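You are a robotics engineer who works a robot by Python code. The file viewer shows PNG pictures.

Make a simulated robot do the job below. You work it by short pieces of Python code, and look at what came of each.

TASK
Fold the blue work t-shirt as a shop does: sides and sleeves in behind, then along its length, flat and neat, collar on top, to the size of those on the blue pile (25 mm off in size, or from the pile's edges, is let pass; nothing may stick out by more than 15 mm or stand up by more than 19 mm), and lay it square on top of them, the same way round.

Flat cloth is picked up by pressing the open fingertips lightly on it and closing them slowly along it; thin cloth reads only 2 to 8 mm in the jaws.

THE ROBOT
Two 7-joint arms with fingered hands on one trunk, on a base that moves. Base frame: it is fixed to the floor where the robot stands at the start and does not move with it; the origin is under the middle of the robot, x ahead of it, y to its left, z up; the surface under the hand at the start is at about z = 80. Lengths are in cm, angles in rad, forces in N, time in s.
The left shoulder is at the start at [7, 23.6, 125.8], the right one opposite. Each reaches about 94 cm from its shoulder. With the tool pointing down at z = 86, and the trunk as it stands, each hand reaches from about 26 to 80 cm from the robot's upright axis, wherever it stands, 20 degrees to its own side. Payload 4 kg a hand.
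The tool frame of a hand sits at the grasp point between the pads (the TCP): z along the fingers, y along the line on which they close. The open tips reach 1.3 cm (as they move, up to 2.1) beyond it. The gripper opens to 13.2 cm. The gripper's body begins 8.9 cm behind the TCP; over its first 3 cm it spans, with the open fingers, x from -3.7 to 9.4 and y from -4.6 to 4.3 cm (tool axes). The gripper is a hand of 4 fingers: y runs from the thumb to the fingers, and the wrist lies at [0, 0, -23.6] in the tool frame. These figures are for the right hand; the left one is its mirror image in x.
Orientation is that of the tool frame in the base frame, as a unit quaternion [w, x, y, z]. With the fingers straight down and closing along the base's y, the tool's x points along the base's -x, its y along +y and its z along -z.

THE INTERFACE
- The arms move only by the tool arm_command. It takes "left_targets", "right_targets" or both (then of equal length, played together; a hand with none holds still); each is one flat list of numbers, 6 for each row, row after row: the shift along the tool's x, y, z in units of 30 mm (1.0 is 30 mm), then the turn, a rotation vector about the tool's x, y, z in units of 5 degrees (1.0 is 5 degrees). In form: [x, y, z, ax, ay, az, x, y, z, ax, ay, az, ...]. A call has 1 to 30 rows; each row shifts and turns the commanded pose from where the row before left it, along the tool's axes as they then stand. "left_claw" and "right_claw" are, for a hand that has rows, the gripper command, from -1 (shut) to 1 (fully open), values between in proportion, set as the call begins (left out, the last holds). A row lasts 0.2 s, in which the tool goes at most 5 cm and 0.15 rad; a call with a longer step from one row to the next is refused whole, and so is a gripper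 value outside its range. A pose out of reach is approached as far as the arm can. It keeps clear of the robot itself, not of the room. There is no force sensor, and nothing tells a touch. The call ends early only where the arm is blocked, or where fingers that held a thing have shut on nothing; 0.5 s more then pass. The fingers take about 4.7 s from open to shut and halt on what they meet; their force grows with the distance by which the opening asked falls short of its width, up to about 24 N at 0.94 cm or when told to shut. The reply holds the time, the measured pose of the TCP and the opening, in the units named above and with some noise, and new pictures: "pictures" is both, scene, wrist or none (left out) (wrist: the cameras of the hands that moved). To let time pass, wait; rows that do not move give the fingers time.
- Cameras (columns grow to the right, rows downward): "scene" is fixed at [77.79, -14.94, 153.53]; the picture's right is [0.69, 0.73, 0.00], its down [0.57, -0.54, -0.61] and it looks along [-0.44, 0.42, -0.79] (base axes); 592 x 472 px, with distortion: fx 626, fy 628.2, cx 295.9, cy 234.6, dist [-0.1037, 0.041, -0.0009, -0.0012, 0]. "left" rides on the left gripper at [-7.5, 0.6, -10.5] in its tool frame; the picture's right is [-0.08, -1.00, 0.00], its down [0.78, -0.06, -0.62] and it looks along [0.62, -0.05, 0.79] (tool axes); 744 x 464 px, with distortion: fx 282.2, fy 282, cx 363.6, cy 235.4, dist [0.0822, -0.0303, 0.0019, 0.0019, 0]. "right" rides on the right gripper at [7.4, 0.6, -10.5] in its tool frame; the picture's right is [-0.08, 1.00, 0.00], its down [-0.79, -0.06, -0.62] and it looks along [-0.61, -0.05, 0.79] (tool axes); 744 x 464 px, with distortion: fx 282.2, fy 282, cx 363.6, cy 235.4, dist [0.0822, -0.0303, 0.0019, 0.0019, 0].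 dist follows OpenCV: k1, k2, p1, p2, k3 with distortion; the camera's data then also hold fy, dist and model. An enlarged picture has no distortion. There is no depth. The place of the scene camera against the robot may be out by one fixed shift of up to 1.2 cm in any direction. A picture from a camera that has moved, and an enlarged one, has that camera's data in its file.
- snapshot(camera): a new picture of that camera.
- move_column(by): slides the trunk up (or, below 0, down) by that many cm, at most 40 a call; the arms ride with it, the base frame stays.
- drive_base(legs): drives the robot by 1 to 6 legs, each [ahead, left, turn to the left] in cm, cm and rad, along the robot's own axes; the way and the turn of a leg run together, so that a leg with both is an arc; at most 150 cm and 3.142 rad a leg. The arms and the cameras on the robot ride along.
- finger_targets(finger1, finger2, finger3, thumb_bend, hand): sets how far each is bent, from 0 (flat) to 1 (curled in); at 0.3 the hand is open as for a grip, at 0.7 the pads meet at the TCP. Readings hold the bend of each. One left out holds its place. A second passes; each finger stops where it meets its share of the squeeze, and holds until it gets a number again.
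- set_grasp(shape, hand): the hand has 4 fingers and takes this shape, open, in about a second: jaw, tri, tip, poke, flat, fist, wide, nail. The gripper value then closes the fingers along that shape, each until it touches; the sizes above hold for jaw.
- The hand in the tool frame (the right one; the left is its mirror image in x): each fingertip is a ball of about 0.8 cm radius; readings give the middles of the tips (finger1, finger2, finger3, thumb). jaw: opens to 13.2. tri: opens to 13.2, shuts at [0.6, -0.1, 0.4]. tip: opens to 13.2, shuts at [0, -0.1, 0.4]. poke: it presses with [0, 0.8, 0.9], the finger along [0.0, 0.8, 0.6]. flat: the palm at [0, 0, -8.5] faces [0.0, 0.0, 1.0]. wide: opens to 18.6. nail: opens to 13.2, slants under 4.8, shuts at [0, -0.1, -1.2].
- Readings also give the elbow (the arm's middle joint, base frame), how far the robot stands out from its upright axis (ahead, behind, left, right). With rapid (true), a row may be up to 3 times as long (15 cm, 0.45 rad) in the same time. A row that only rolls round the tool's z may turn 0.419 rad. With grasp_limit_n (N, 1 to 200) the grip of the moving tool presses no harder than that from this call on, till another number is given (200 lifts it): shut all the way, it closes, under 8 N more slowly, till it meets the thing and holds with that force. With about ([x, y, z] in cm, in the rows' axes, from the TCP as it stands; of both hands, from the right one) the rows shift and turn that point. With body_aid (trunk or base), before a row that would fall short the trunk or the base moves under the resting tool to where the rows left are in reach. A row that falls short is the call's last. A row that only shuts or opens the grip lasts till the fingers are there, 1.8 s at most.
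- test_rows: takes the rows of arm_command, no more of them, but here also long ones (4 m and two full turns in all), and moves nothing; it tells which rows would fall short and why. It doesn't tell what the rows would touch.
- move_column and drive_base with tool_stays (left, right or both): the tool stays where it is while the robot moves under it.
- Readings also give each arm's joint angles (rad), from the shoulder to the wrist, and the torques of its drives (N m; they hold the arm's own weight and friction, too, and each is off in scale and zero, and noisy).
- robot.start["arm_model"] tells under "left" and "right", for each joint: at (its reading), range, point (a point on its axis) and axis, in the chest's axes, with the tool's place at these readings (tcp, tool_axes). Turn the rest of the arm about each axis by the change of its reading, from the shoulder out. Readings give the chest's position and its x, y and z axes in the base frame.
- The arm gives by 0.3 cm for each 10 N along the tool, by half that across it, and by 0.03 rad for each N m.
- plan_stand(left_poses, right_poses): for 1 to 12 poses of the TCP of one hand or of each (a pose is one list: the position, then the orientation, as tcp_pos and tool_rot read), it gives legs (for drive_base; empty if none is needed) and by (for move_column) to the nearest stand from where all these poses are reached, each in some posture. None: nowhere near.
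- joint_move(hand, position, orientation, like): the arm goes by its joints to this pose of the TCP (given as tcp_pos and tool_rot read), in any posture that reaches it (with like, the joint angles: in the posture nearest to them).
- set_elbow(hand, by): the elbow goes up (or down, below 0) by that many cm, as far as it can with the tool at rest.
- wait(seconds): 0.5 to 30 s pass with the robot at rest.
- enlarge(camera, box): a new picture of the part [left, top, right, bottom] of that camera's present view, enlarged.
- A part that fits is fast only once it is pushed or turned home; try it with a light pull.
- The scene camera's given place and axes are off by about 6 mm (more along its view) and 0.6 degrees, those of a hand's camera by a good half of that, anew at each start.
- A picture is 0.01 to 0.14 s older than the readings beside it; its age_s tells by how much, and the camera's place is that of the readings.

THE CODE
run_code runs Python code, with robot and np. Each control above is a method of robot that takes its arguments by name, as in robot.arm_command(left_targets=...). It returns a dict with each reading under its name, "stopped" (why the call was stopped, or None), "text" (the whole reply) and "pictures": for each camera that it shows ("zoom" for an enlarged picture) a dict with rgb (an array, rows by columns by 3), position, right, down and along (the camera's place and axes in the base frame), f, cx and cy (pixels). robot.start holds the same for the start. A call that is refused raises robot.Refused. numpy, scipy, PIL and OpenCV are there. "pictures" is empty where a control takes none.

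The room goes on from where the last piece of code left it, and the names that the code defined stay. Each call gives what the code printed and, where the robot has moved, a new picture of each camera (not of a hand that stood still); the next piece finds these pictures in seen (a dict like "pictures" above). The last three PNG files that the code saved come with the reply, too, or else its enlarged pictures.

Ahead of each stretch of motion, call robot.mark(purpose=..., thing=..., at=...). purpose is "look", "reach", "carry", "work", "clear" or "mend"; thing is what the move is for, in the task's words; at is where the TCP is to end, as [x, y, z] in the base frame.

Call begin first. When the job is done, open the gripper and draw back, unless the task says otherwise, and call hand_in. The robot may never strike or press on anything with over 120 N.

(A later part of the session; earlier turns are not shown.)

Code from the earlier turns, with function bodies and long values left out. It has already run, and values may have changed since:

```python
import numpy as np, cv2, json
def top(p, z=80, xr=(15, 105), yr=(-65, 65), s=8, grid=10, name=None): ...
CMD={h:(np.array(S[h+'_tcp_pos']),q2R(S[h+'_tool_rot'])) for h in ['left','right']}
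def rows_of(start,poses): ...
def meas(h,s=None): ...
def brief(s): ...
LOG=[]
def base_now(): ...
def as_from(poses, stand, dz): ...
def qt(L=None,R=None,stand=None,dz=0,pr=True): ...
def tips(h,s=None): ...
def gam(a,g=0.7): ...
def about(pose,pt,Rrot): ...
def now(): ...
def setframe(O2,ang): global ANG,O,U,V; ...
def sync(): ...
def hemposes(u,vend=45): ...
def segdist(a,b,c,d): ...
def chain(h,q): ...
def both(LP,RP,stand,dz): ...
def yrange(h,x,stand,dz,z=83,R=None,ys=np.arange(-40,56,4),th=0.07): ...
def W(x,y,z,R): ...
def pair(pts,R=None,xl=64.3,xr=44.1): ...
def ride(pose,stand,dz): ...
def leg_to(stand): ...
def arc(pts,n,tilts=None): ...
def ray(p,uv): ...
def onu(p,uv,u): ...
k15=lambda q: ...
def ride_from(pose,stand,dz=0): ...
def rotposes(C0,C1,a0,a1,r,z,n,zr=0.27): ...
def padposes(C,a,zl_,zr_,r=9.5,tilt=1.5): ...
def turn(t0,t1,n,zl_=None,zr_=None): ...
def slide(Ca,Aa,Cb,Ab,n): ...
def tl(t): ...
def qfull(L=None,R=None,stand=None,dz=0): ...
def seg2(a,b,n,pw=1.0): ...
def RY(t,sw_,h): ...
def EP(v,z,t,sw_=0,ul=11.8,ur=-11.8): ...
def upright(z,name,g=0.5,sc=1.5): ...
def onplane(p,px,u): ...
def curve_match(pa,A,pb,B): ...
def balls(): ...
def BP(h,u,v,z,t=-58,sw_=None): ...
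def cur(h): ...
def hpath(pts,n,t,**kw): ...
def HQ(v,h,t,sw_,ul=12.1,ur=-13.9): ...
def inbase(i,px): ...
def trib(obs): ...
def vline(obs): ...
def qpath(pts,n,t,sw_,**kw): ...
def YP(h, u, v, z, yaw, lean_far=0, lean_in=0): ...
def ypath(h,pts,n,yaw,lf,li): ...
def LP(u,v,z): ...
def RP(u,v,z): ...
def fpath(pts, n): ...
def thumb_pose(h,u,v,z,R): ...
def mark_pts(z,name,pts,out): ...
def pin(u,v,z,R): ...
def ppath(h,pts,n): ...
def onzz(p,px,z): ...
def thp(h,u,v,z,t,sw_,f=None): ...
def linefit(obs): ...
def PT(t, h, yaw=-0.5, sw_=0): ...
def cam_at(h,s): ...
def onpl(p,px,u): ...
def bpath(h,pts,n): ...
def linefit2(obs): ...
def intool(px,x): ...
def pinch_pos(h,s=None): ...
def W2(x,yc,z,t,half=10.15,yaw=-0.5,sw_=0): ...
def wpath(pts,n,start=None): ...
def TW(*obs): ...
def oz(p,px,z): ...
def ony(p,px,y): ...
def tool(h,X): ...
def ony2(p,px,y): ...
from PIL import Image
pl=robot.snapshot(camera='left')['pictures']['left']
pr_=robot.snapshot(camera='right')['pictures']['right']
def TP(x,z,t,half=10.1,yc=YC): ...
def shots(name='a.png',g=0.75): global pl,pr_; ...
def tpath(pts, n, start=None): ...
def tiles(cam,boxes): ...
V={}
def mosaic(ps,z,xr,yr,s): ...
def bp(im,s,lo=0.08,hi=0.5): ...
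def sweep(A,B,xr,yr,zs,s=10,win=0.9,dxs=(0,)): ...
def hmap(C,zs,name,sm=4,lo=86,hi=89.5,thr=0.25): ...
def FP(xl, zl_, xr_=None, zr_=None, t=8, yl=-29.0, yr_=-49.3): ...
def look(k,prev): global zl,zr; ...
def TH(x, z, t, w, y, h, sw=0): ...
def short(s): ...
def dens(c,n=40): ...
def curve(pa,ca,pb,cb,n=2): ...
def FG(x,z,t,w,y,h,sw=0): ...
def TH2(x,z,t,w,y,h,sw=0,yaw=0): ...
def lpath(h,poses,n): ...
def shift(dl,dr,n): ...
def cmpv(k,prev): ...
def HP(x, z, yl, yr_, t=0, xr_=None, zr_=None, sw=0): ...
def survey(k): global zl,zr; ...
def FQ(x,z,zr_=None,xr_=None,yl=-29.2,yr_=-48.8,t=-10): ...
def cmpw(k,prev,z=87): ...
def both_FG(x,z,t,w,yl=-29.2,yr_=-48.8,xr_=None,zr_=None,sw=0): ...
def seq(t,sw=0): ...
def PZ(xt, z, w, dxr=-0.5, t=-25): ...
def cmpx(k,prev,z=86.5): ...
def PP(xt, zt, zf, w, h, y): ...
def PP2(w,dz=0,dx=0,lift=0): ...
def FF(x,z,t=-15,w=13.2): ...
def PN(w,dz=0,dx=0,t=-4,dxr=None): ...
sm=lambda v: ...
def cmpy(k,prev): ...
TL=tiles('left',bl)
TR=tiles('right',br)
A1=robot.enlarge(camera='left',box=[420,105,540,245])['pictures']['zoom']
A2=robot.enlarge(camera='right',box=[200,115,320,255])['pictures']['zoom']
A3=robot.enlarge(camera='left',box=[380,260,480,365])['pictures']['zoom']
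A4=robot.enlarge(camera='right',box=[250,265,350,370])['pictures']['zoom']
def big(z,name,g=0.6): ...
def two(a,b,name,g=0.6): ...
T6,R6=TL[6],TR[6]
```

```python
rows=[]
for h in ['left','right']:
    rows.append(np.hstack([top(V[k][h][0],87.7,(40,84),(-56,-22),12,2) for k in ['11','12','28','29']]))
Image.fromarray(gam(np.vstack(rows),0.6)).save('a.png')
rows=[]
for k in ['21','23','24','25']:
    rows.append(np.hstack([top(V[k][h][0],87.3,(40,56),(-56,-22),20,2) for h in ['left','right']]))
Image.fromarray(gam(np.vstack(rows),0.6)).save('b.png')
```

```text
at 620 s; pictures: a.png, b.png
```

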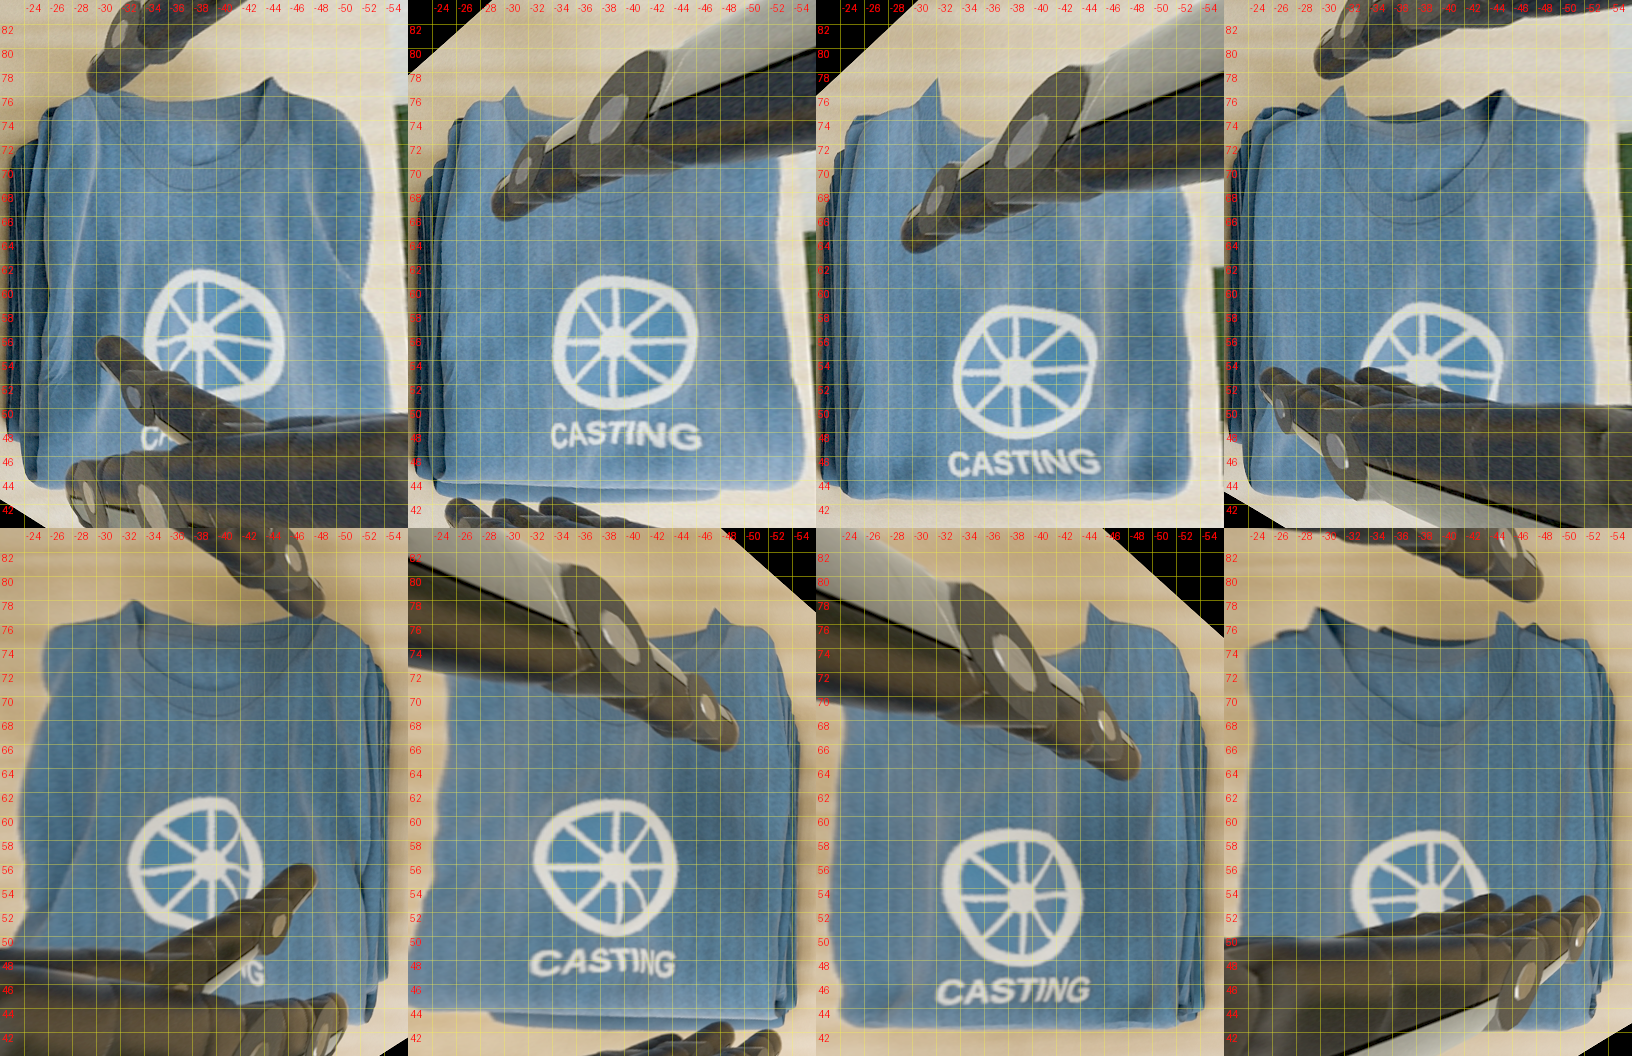

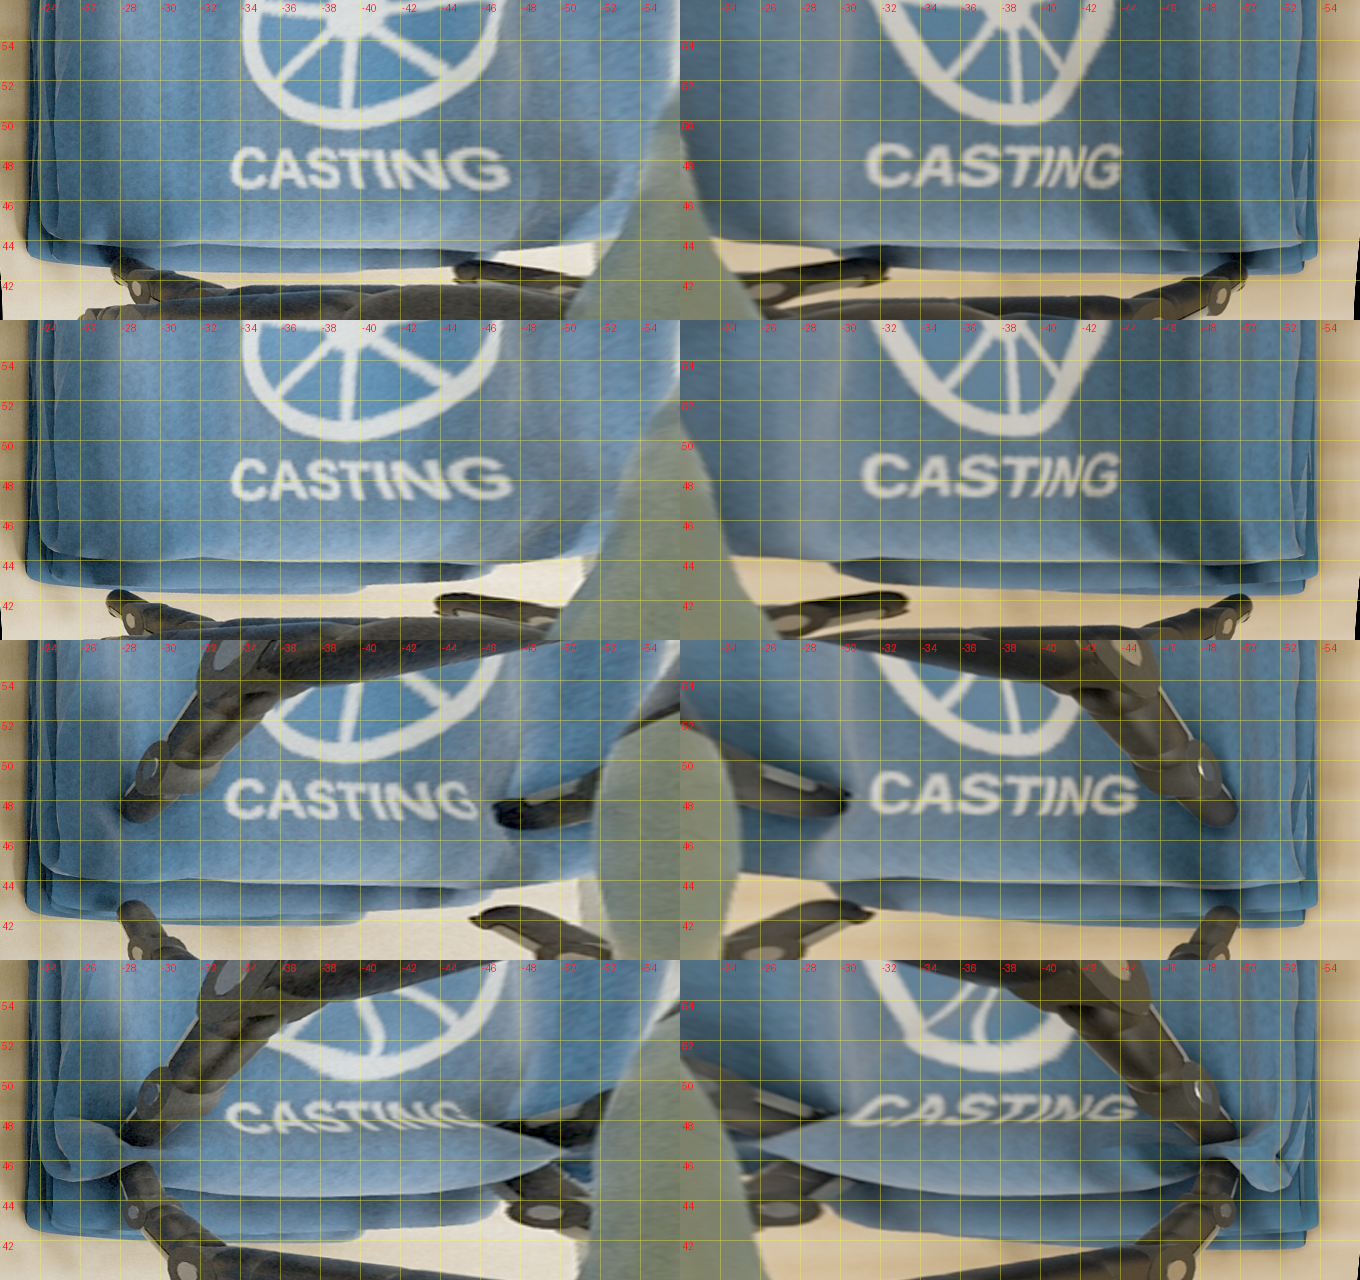

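```python
def tilt_of(R): 
    z=R[:,2]; return round(float(np.degrees(np.arctan2(-z[0],-z[2]))),1), round(float(np.degrees(np.arcsin(z[1]))),1)
for i,r in enumerate(LOG):
    if r['time_s']>455 and r['time_s']<560:
        o=[]
        for h in ['left','right']:
            T=tips(h,r); o.append('%s f%s t%s w%.1f'%(tilt_of(meas(h,r)[1]),np.round(T[1],1).tolist(),np.round(T[3],1).tolist(),r[h+'_width']))
        print(i,round(r['time_s']),np.round(r['robot x, y, heading'],1).tolist(),' | '.join(o))
rows=[]
for ks in [['3','4','5'],['6','7','8'],['9','10','11']]:
    rows.append(np.hstack([np.vstack([V[k]['left'][0]['rgb'][60:400,140:620],V[k]['right'][0]['rgb'][60:400,120:600]]) for k in ks]))
for n,r in zip('abc',rows): Image.fromarray(gam(r,0.7)).save(n+'.png')
```

```text
179 456 [4.2, -16.5, -0.4] (-2.5, -1.1) f[51.3, -25.4, 117.2] t[53.5, -26.3, 117.7] w7.6 | (-2.7, -1.2) f[43.7, -44.1, 117.1] t[45.7, -44.9, 117.6] w7.7
180 461 [4.2, -16.5, -0.4] (-2.7, -0.1) f[34.3, -28.7, 115.1] t[36.7, -28.8, 115.6] w7.6 | (-3.0, 0.0) f[33.7, -49.0, 115.1] t[35.9, -49.1, 115.6] w7.7
181 467 [4.2, -16.5, -0.4] (6.0, 0.0) f[54.6, -28.7, 100.4] t[57.0, -28.7, 100.5] w7.6 | (5.5, 0.2) f[54.6, -49.1, 100.4] t[56.8, -49.1, 100.5] w7.7
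182 472 [22.0, -24.0, -0.2] (6.0, 0.2) f[54.5, -28.7, 100.5] t[56.9, -28.7, 100.6] w7.6 | (6.0, 0.2) f[54.5, -49.1, 100.4] t[56.7, -49.1, 100.5] w7.7
183 474 [21.9, -24.0, -0.2] (6.0, -0.0) f[54.6, -28.7, 100.5] t[56.9, -28.7, 100.6] w7.6 | (6.0, 0.2) f[54.6, -49.2, 100.5] t[56.8, -49.1, 100.6] w7.7
184 479 [21.9, -24.0, -0.2] (24.8, 0.2) f[64.9, -28.9, 88.5] t[67.2, -29.0, 87.8] w7.6 | (24.9, -0.0) f[65.0, -49.1, 88.4] t[67.2, -49.0, 87.7] w7.7
185 482 [21.9, -24.0, -0.2] (24.9, 0.1) f[67.1, -29.0, 87.7] t[69.5, -29.0, 87.1] w7.6 | (25.1, -0.0) f[66.7, -49.0, 87.8] t[69.1, -49.0, 87.3] w7.2
186 486 [21.9, -24.0, -0.2] (17.2, 0.3) f[69.6, -28.9, 88.8] t[77.5, -29.1, 86.5] w6.5 | (17.0, 0.3) f[69.6, -49.0, 88.7] t[77.6, -48.9, 86.4] w6.5
187 488 [21.9, -24.0, -0.2] (6.8, 0.2) f[61.8, -27.5, 96.1] t[74.4, -27.5, 94.7] w11.0 | (6.6, 0.0) f[61.8, -50.5, 96.0] t[74.5, -50.4, 94.7] w11.0
188 490 [21.9, -24.0, -0.2] (0.2, -0.0) f[44.7, -24.1, 97.5] t[59.6, -24.1, 97.6] w13.2 | (-0.0, 0.0) f[44.5, -53.9, 97.4] t[59.5, -53.9, 97.5] w13.2
189 495 [21.9, -24.0, -0.2] (8.7, 0.1) f[71.4, -29.0, 87.2] t[86.3, -29.1, 85.1] w13.2 | (9.1, 0.2) f[71.7, -49.0, 87.4] t[86.6, -49.1, 85.1] w13.2
190 496 [21.9, -24.0, -0.2] (8.2, 0.1) f[72.1, -29.0, 87.4] t[87.0, -29.1, 85.4] w13.2 | (8.3, -0.0) f[72.3, -49.1, 87.6] t[87.2, -49.0, 85.6] w13.2
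191 498 [21.9, -24.0, -0.2] (8.4, 0.1) f[72.7, -29.0, 87.2] t[87.6, -29.1, 85.1] w13.2 | (8.5, 0.1) f[72.8, -49.1, 87.5] t[87.7, -49.1, 85.4] w13.2
192 500 [21.9, -24.0, -0.2] (9.9, 0.2) f[72.4, -29.1, 91.4] t[87.2, -29.1, 89.0] w13.2 | (10.0, 0.1) f[72.5, -49.2, 91.4] t[87.3, -49.2, 89.0] w13.2
193 501 [21.9, -24.0, -0.2] (9.9, 0.2) f[72.4, -29.1, 91.5] t[87.2, -29.1, 89.1] w13.2 | (10.0, 0.2) f[72.5, -49.2, 91.5] t[87.3, -49.2, 89.0] w13.2
194 502 [21.9, -24.0, -0.2] (9.9, 0.2) f[72.4, -29.1, 91.5] t[87.2, -29.2, 89.0] w13.2 | (10.0, 0.2) f[72.5, -49.2, 91.5] t[87.3, -49.2, 89.0] w13.2
195 506 [21.9, -24.0, -0.2] (21.9, -26.0) f[73.2, -34.0, 91.3] t[79.1, -34.0, 89.1] w4.5 | (22.1, 19.7) f[73.3, -46.3, 87.7] t[79.2, -46.4, 85.5] w4.5
196 509 [21.9, -24.0, -0.2] (21.9, -26.0) f[73.3, -34.0, 91.3] t[79.1, -34.0, 89.1] w4.5 | (21.8, 19.7) f[74.6, -46.5, 87.9] t[76.7, -46.5, 87.0] w1.1
197 513 [21.9, -24.0, -0.2] (21.9, -26.0) f[73.2, -34.0, 91.3] t[79.1, -34.0, 89.1] w4.5 | (21.8, 19.7) f[75.0, -46.4, 90.9] t[76.5, -46.4, 90.4] w0.7
198 515 [21.9, -24.0, -0.2] (27.0, -28.1) f[70.5, -38.5, 90.8] t[77.0, -38.5, 87.7] w5.4 | (21.9, 19.7) f[76.1, -46.4, 91.0] t[77.6, -46.4, 90.5] w0.7
199 518 [21.9, -24.0, -0.2] (26.9, -28.2) f[67.0, -38.8, 91.7] t[73.5, -38.8, 88.5] w5.4 | (21.9, 19.7) f[76.0, -46.4, 91.0] t[77.6, -46.4, 90.5] w0.7
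200 521 [21.9, -24.0, -0.2] (28.2, -28.0) f[68.0, -33.7, 92.0] t[74.4, -33.7, 88.7] w5.4 | (21.9, 19.7) f[76.1, -46.4, 91.0] t[77.6, -46.4, 90.5] w0.7
201 522 [21.9, -24.0, -0.2] (28.1, -28.0) f[67.9, -32.3, 92.5] t[74.3, -32.3, 89.2] w5.4 | (21.9, 19.7) f[76.0, -46.4, 91.0] t[77.6, -46.4, 90.5] w0.7
202 525 [21.9, -24.0, -0.2] (28.2, -28.0) f[73.0, -32.5, 89.8] t[74.5, -32.3, 89.2] w0.0 | (21.9, 19.7) f[76.1, -46.4, 91.0] t[77.6, -46.4, 90.5] w0.7
203 528 [21.9, -24.0, -0.2] (28.2, -28.0) f[75.0, -32.2, 89.9] t[76.5, -32.1, 89.4] w0.0 | (21.9, 19.7) f[76.2, -46.4, 91.1] t[77.7, -46.4, 90.5] w0.7
204 529 [21.9, -24.0, -0.2] (28.2, -28.0) f[76.7, -32.0, 90.0] t[78.2, -31.9, 89.4] w0.0 | (21.9, 19.7) f[76.6, -46.4, 90.9] t[78.1, -46.4, 90.3] w0.7
205 532 [21.9, -24.0, -0.2] (28.2, -27.9) f[77.2, -31.9, 87.8] t[78.7, -31.8, 87.2] w0.0 | (21.9, 20.0) f[77.2, -46.4, 87.6] t[78.8, -46.4, 87.0] w0.6
206 542 [21.9, -24.0, -0.2] (24.1, -22.4) f[79.1, -31.8, 89.1] t[84.7, -31.6, 86.8] w4.4 | (13.4, 11.1) f[78.8, -46.4, 88.8] t[84.5, -46.5, 87.6] w4.1
207 545 [21.9, -24.0, -0.2] (2.0, -0.2) f[59.7, -25.2, 97.6] t[72.5, -25.1, 97.2] w10.9 | (2.3, 0.2) f[59.9, -52.9, 97.5] t[72.6, -52.9, 97.3] w11.0
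208 549 [21.9, -24.0, -0.2] (-0.2, -0.0) f[55.1, -26.1, 88.4] t[64.0, -26.1, 88.5] w7.0 | (-0.1, 0.1) f[55.2, -51.8, 88.4] t[64.0, -51.8, 88.5] w7.0
209 550 [21.9, -24.0, -0.2] (-0.1, 0.1) f[55.1, -26.1, 87.6] t[64.0, -26.1, 87.8] w7.0 | (-0.1, 0.1) f[55.3, -51.8, 87.7] t[63.9, -51.8, 87.8] w7.0
210 553 [21.9, -24.0, -0.2] (-0.2, -0.0) f[49.2, -25.1, 96.3] t[58.0, -25.1, 96.5] w7.0 | (-0.2, 0.2) f[49.3, -52.9, 96.3] t[57.9, -52.9, 96.4] w7.0
211 554 [21.9, -24.0, -0.2] (-0.2, -0.0) f[46.2, -25.1, 96.3] t[60.9, -25.1, 96.4] w13.1 | (-0.0, 0.2) f[49.2, -52.8, 96.4] t[57.9, -52.9, 96.4] w7.0
212 554 [21.9, -24.0, -0.2] (-0.2, -0.0) f[46.1, -25.1, 96.3] t[61.2, -25.2, 96.4] w13.2 | (-0.0, 0.2) f[46.3, -52.8, 96.3] t[60.9, -52.8, 96.5] w13.2
213 557 [21.9, -24.0, -0.2] (-9.9, 0.2) f[46.1, -29.3, 88.0] t[60.9, -29.4, 90.7] w13.1 | (-9.8, 0.1) f[46.4, -48.7, 87.9] t[61.0, -48.7, 90.7] w13.2
214 559 [21.9, -24.0, -0.2] (-9.9, 0.2) f[45.2, -29.3, 87.4] t[59.9, -29.4, 90.2] w13.2 | (-9.7, 0.1) f[45.2, -48.6, 87.7] t[59.9, -48.7, 90.4] w13.2
at 620 s; pictures: a.png, b.png, c.png
```

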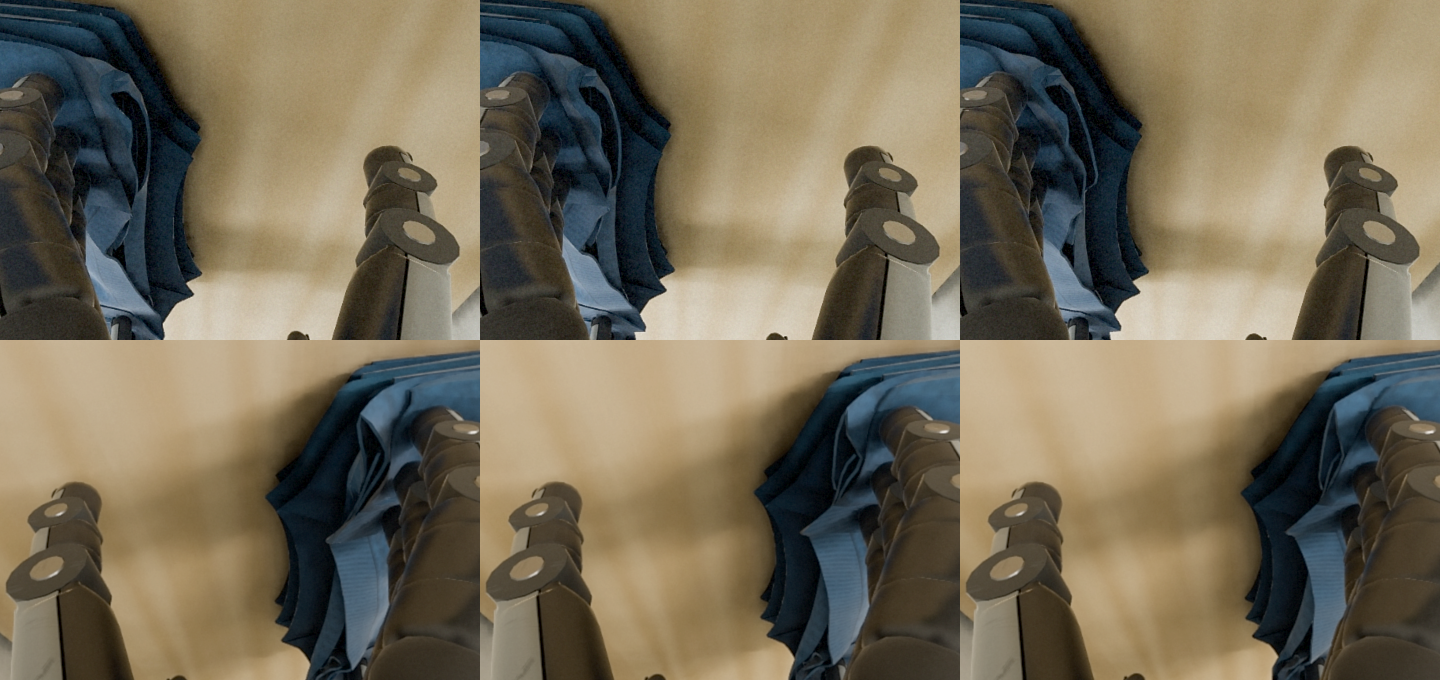

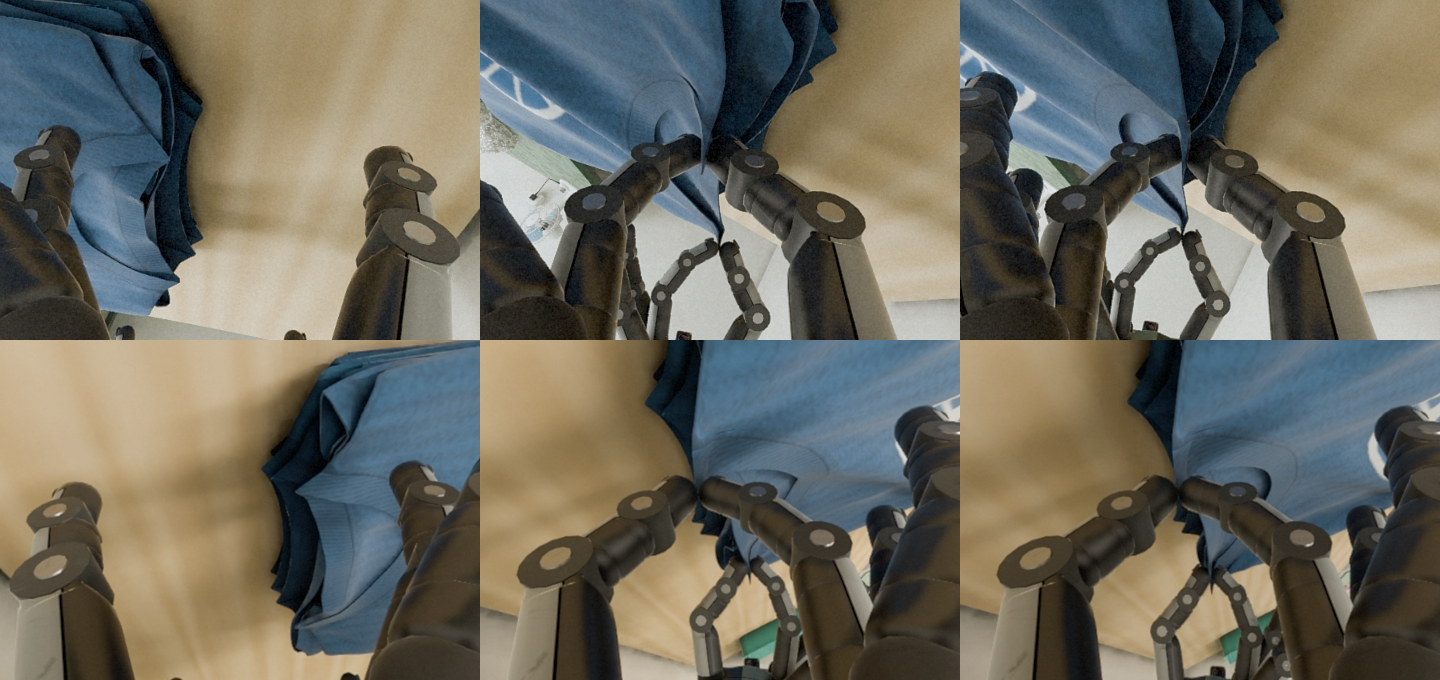

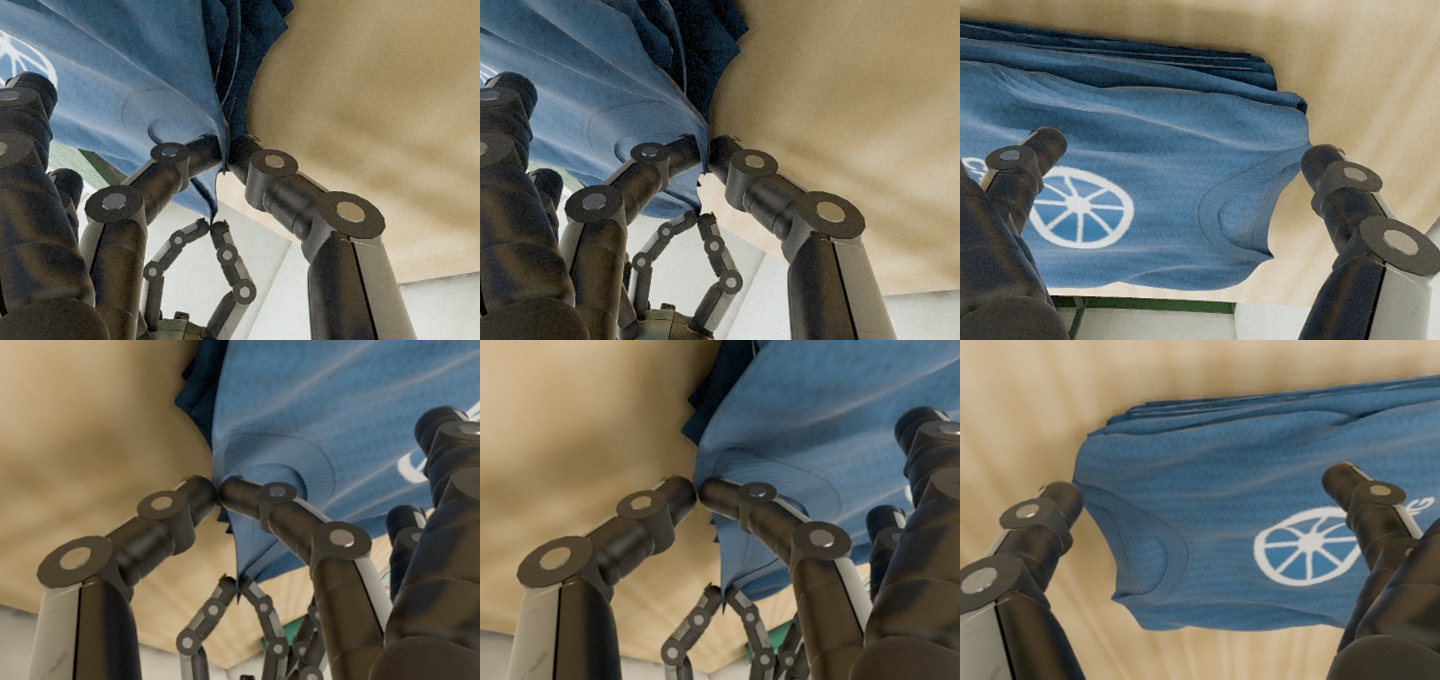

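```python
b=base_now(); ST=(b[0]+13.6*np.cos(b[2]),b[1]+13.6*np.sin(b[2]),np.degrees(b[2])); print(ST)
def CT(x,z,w,t=24,sw=15,yl=-31.0,yr_=-45.6,xr_=None,zr_=None):
    return [FG(x,z,t,w,yl,'left',sw),FG(x if xr_ is None else xr_,z if zr_ is None else zr_,t,w,yr_,'right',sw)]
for sw in [8,11,14,17]:
    P=[CT(74,92,4,sw=sw),CT(74.4,88.7,4,sw=sw),CT(74.4,88.7,0,sw=sw),CT(76.6,89.2,0,sw=sw)]
    print(sw,qt([p[0] for p in P],[p[1] for p in P],stand=ST,pr=False)[:400])
```

```text
(np.float64(22.154048843804148), np.float64(-23.201752002156375), np.float64(-11.974817918234205))
8 right hand would fall short: row 1, 2, 4 (row 1: joint 3 at its end (1 is at the shoulder); short by 0.5 cm and 0.017 rad; another posture of the arm reaches the last pos
11 right hand would fall short: row 2, 4 (row 2: joint 3 at its end (1 is at the shoulder); short by 3.4 cm and 0.0 rad; another posture of the arm reaches the last pose
14 right hand would fall short: row 2, 4 (row 2: joint 3 at its end (1 is at the shoulder); short by 2.3 cm and 0.0 rad; another posture of the arm reaches the last pose
17 right hand would fall short: row 2, 4 (row 2: joint 3 at its end (1 is at the shoulder); short by 1.2 cm and 0.0 rad; another posture of the arm reaches the last pose
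at 620 s; pictures: scene
```

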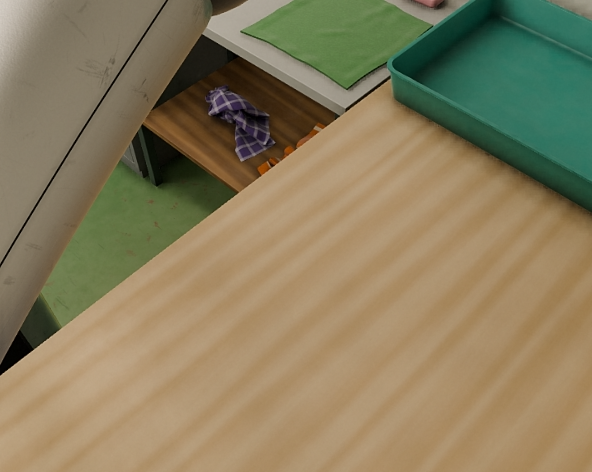

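```python
def both_q(L,R,stand,dz=0):
    a={'left_targets':rows_of(CMD['left'],as_from(L,stand,dz)),'right_targets':rows_of(CMD['right'],as_from(R,stand,dz))}
    r=robot.test_rows(**a); return ' || '.join(l[:260] for l in r['text'].split('\n') if 'fingertips' not in l)
for fw,lf,dz in [(13.6,0,0),(15.6,0,0),(15.6,-2,0),(15.6,0,-3)]:
    stn=(b[0]+fw*np.cos(b[2])-lf*np.sin(b[2]),b[1]+fw*np.sin(b[2])+lf*np.cos(b[2]),np.degrees(b[2]))
    for t,sw in [(20,13),(20,17),(23,15)]:
        P=[CT(74,92,4,t=t,sw=sw),CT(74.4,88.7,4,t=t,sw=sw),CT(74.4,88.7,0,t=t,sw=sw),CT(76.6,89.2,0,t=t,sw=sw)]
        print(fw,lf,dz,t,sw,both_q([p[0] for p in P],[p[1] for p in P],stn,dz)[:330])
```

```text
13.6 0 0 20 13 every row is in reach
13.6 0 0 20 17 every row is in reach
13.6 0 0 23 15 right hand would fall short: row 4 (row 4: joint 3 at its end (1 is at the shoulder); short by 0.4 cm and 0.0 rad; another posture of the arm reaches the last pose; with body_aid the robot looks for a place from which the rows are in reach)
15.6 0 0 20 13 every row is in reach
15.6 0 0 20 17 every row is in reach
15.6 0 0 23 15 every row is in reach
15.6 -2 0 20 13 every row is in reach
15.6 -2 0 20 17 every row is in reach
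15.6 -2 0 23 15 every row is in reach
15.6 0 -3 20 13 every row is in reach
15.6 0 -3 20 17 every row is in reach
15.6 0 -3 23 15 every row is in reach
at 620 s; pictures: scene
```

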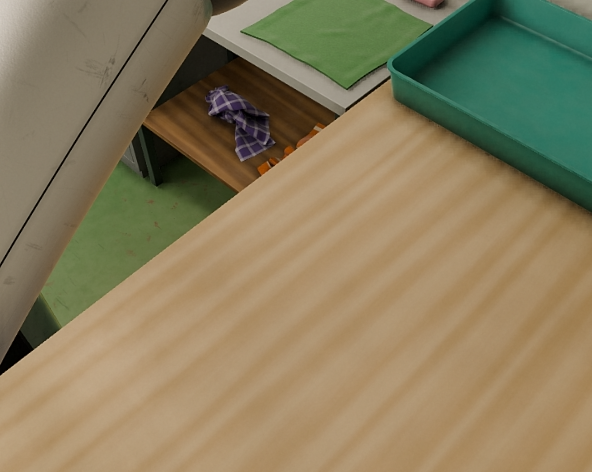

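```python
robot.mark(purpose='reach',thing='blue work t-shirt (collar tips)',at=[77,-41,97.5])
S=robot.drive_base(legs=[[13.5,-0.7,0]]); LOG.append(S); print(S['stopped'],S['robot x, y, heading'],S['left_elbow'],S['right_elbow'])
for h in ['left','right']:
    S=robot.set_grasp(shape='tip',hand=h)
sync(); brief(S)
survey('30')
a=top(pl,87.7,(66,82),(-56,-22),28,2); b_=top(pr_,87.7,(66,82),(-56,-22),28,2)
Image.fromarray(gam(np.vstack([a,b_]),0.6)).save('a.png')
```

```text
None [21.79, -23.94, -0.209] [67.6, -3.7, 141.51] [51.0, -70.01, 137.1]
t 623.5 stopped None base [21.78, -23.95, -0.209] chest z 133.83
  left [ 76.94 -28.45  97.5 ] err [0. 0. 0.] rot err [0. 0. 0.] w 13.19 bend [0.0, 0.3, 0.01, 0.3]
     q [1.843, 0.246, -2.131, 1.635, -1.066, 0.18, 0.01] tq [28.64, 0.01, 6.0, -2.19, -0.14, 0.05, 0.04] elb [67.6, -3.7, 141.51]
  right [ 76.83 -56.54  97.5 ] err [0. 0. 0.] rot err [0. 0. 0.] w 13.18 bend [0.03, 0.3, 0.05, 0.27]
     q [1.712, 0.541, -1.963, 1.473, -1.218, 0.108, -0.841] tq [21.57, -2.41, 8.72, -0.05, 0.09, -0.07, 0.05] elb [51.0, -70.1, 137.09]
at 624 s; pictures: scene, right, left, x2.png, c.png, a.png
```

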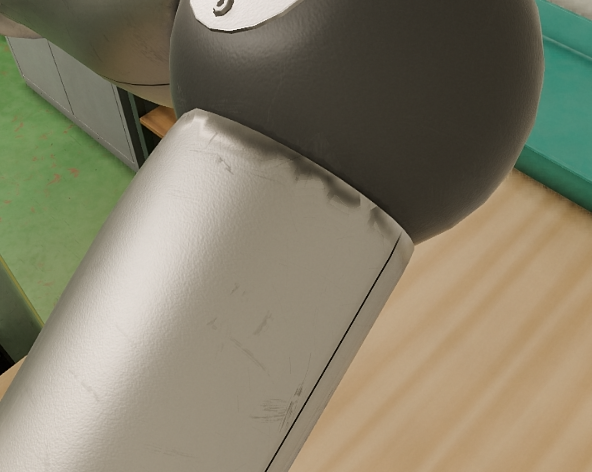

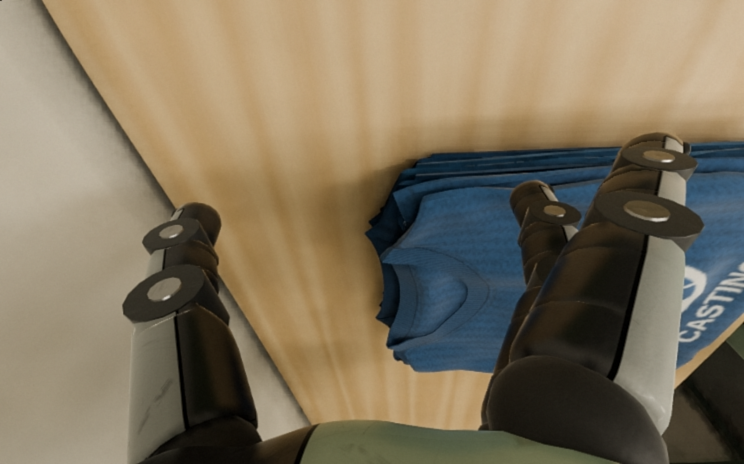

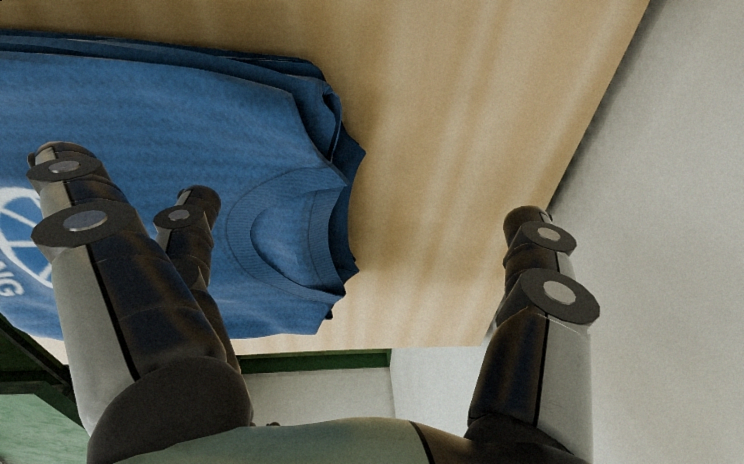

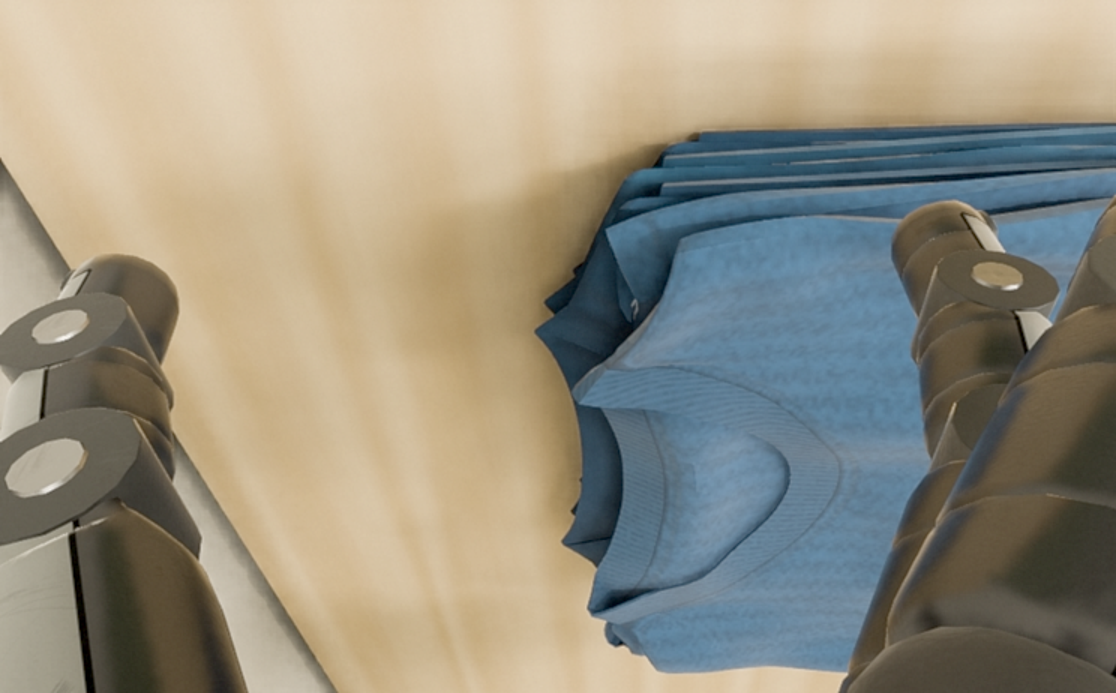

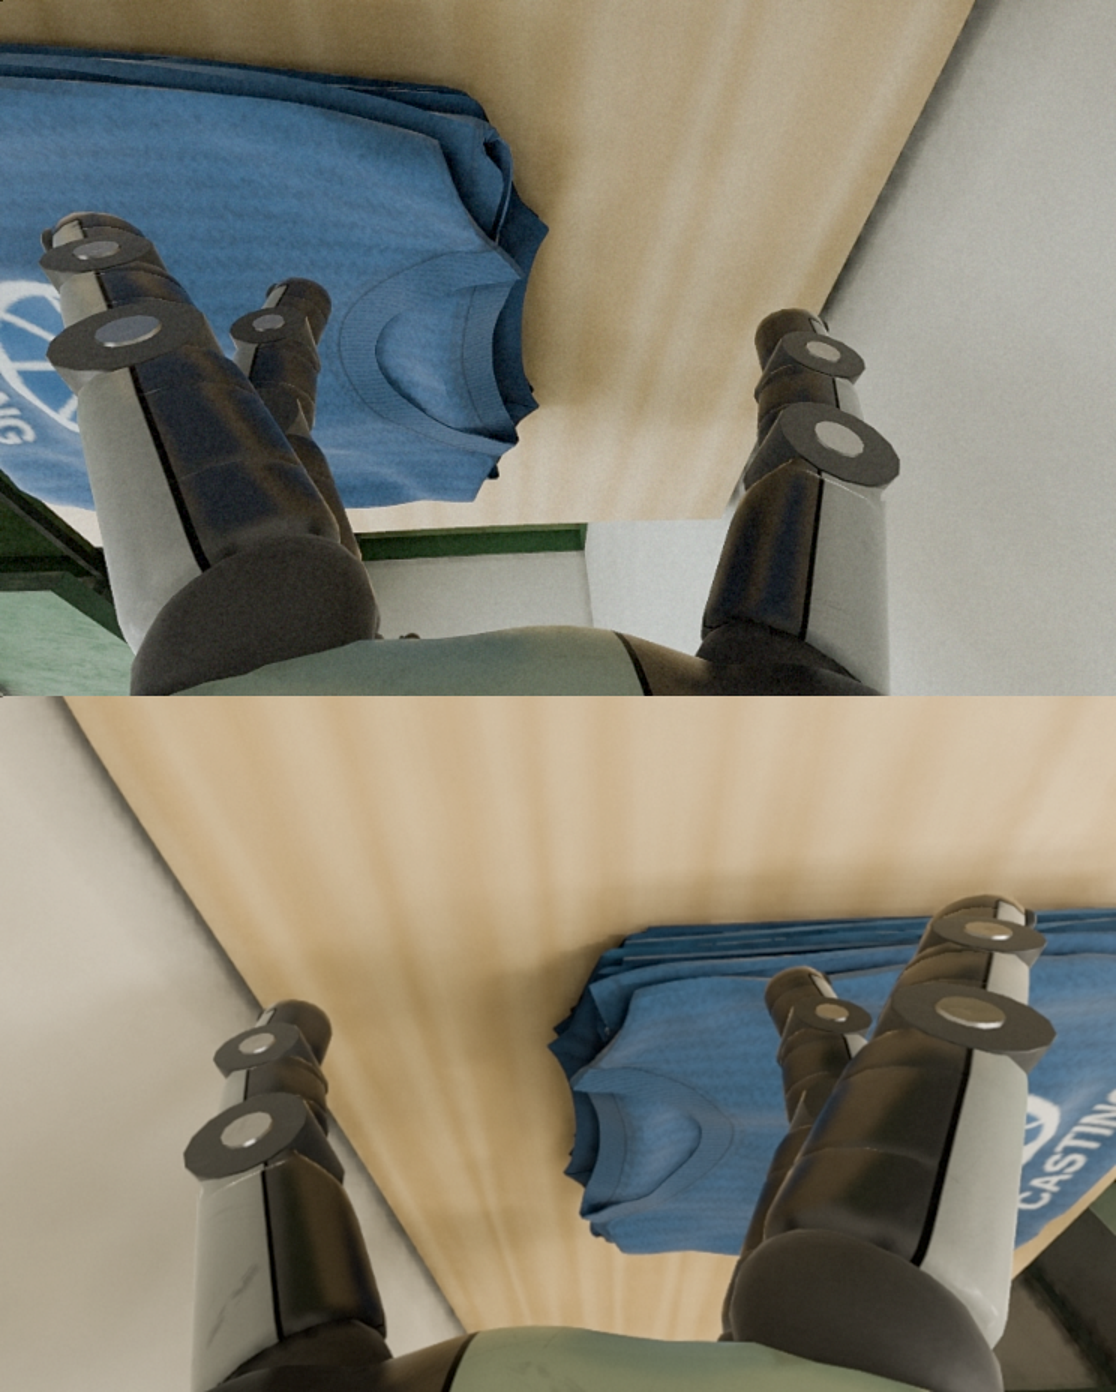

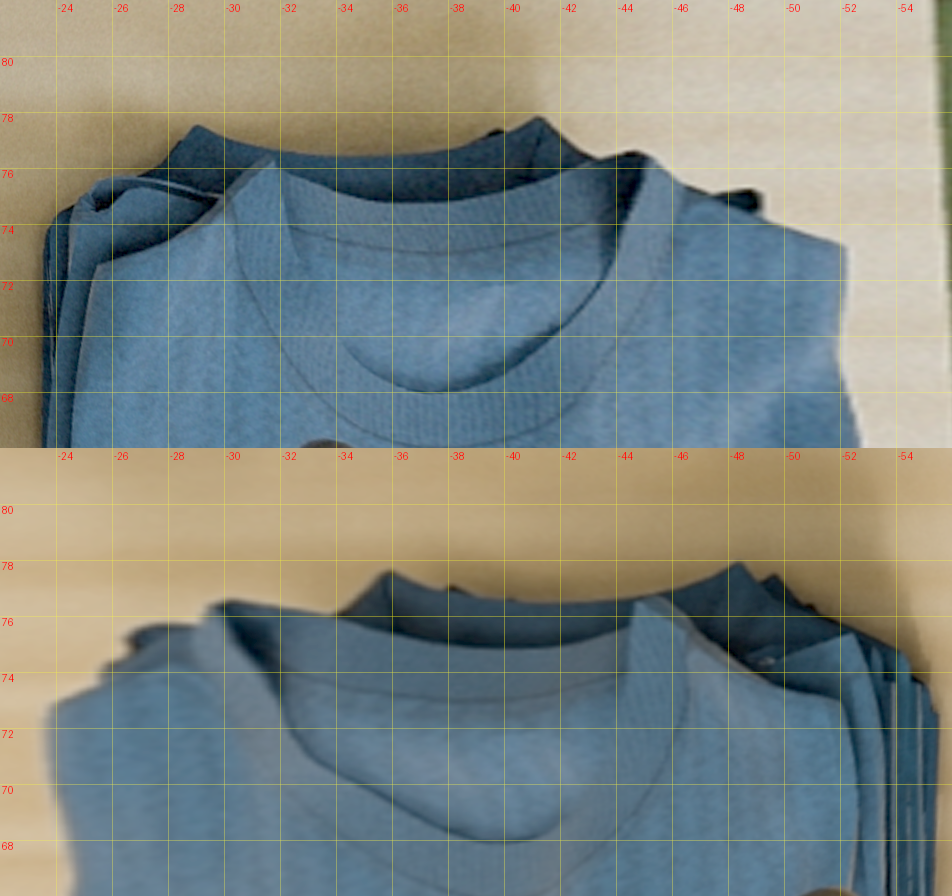

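```python
B1=robot.enlarge(camera='left',box=[260,55,400,215])['pictures']['zoom']; B2=robot.enlarge(camera='right',box=[340,160,460,280])['pictures']['zoom']
B3=robot.enlarge(camera='left',box=[280,240,390,345])['pictures']['zoom']; B4=robot.enlarge(camera='right',box=[350,285,450,380])['pictures']['zoom']
two(B1,B2,'a.png'); two(B3,B4,'b.png')
```

```text
at 624 s; pictures: a.png, b.png
```

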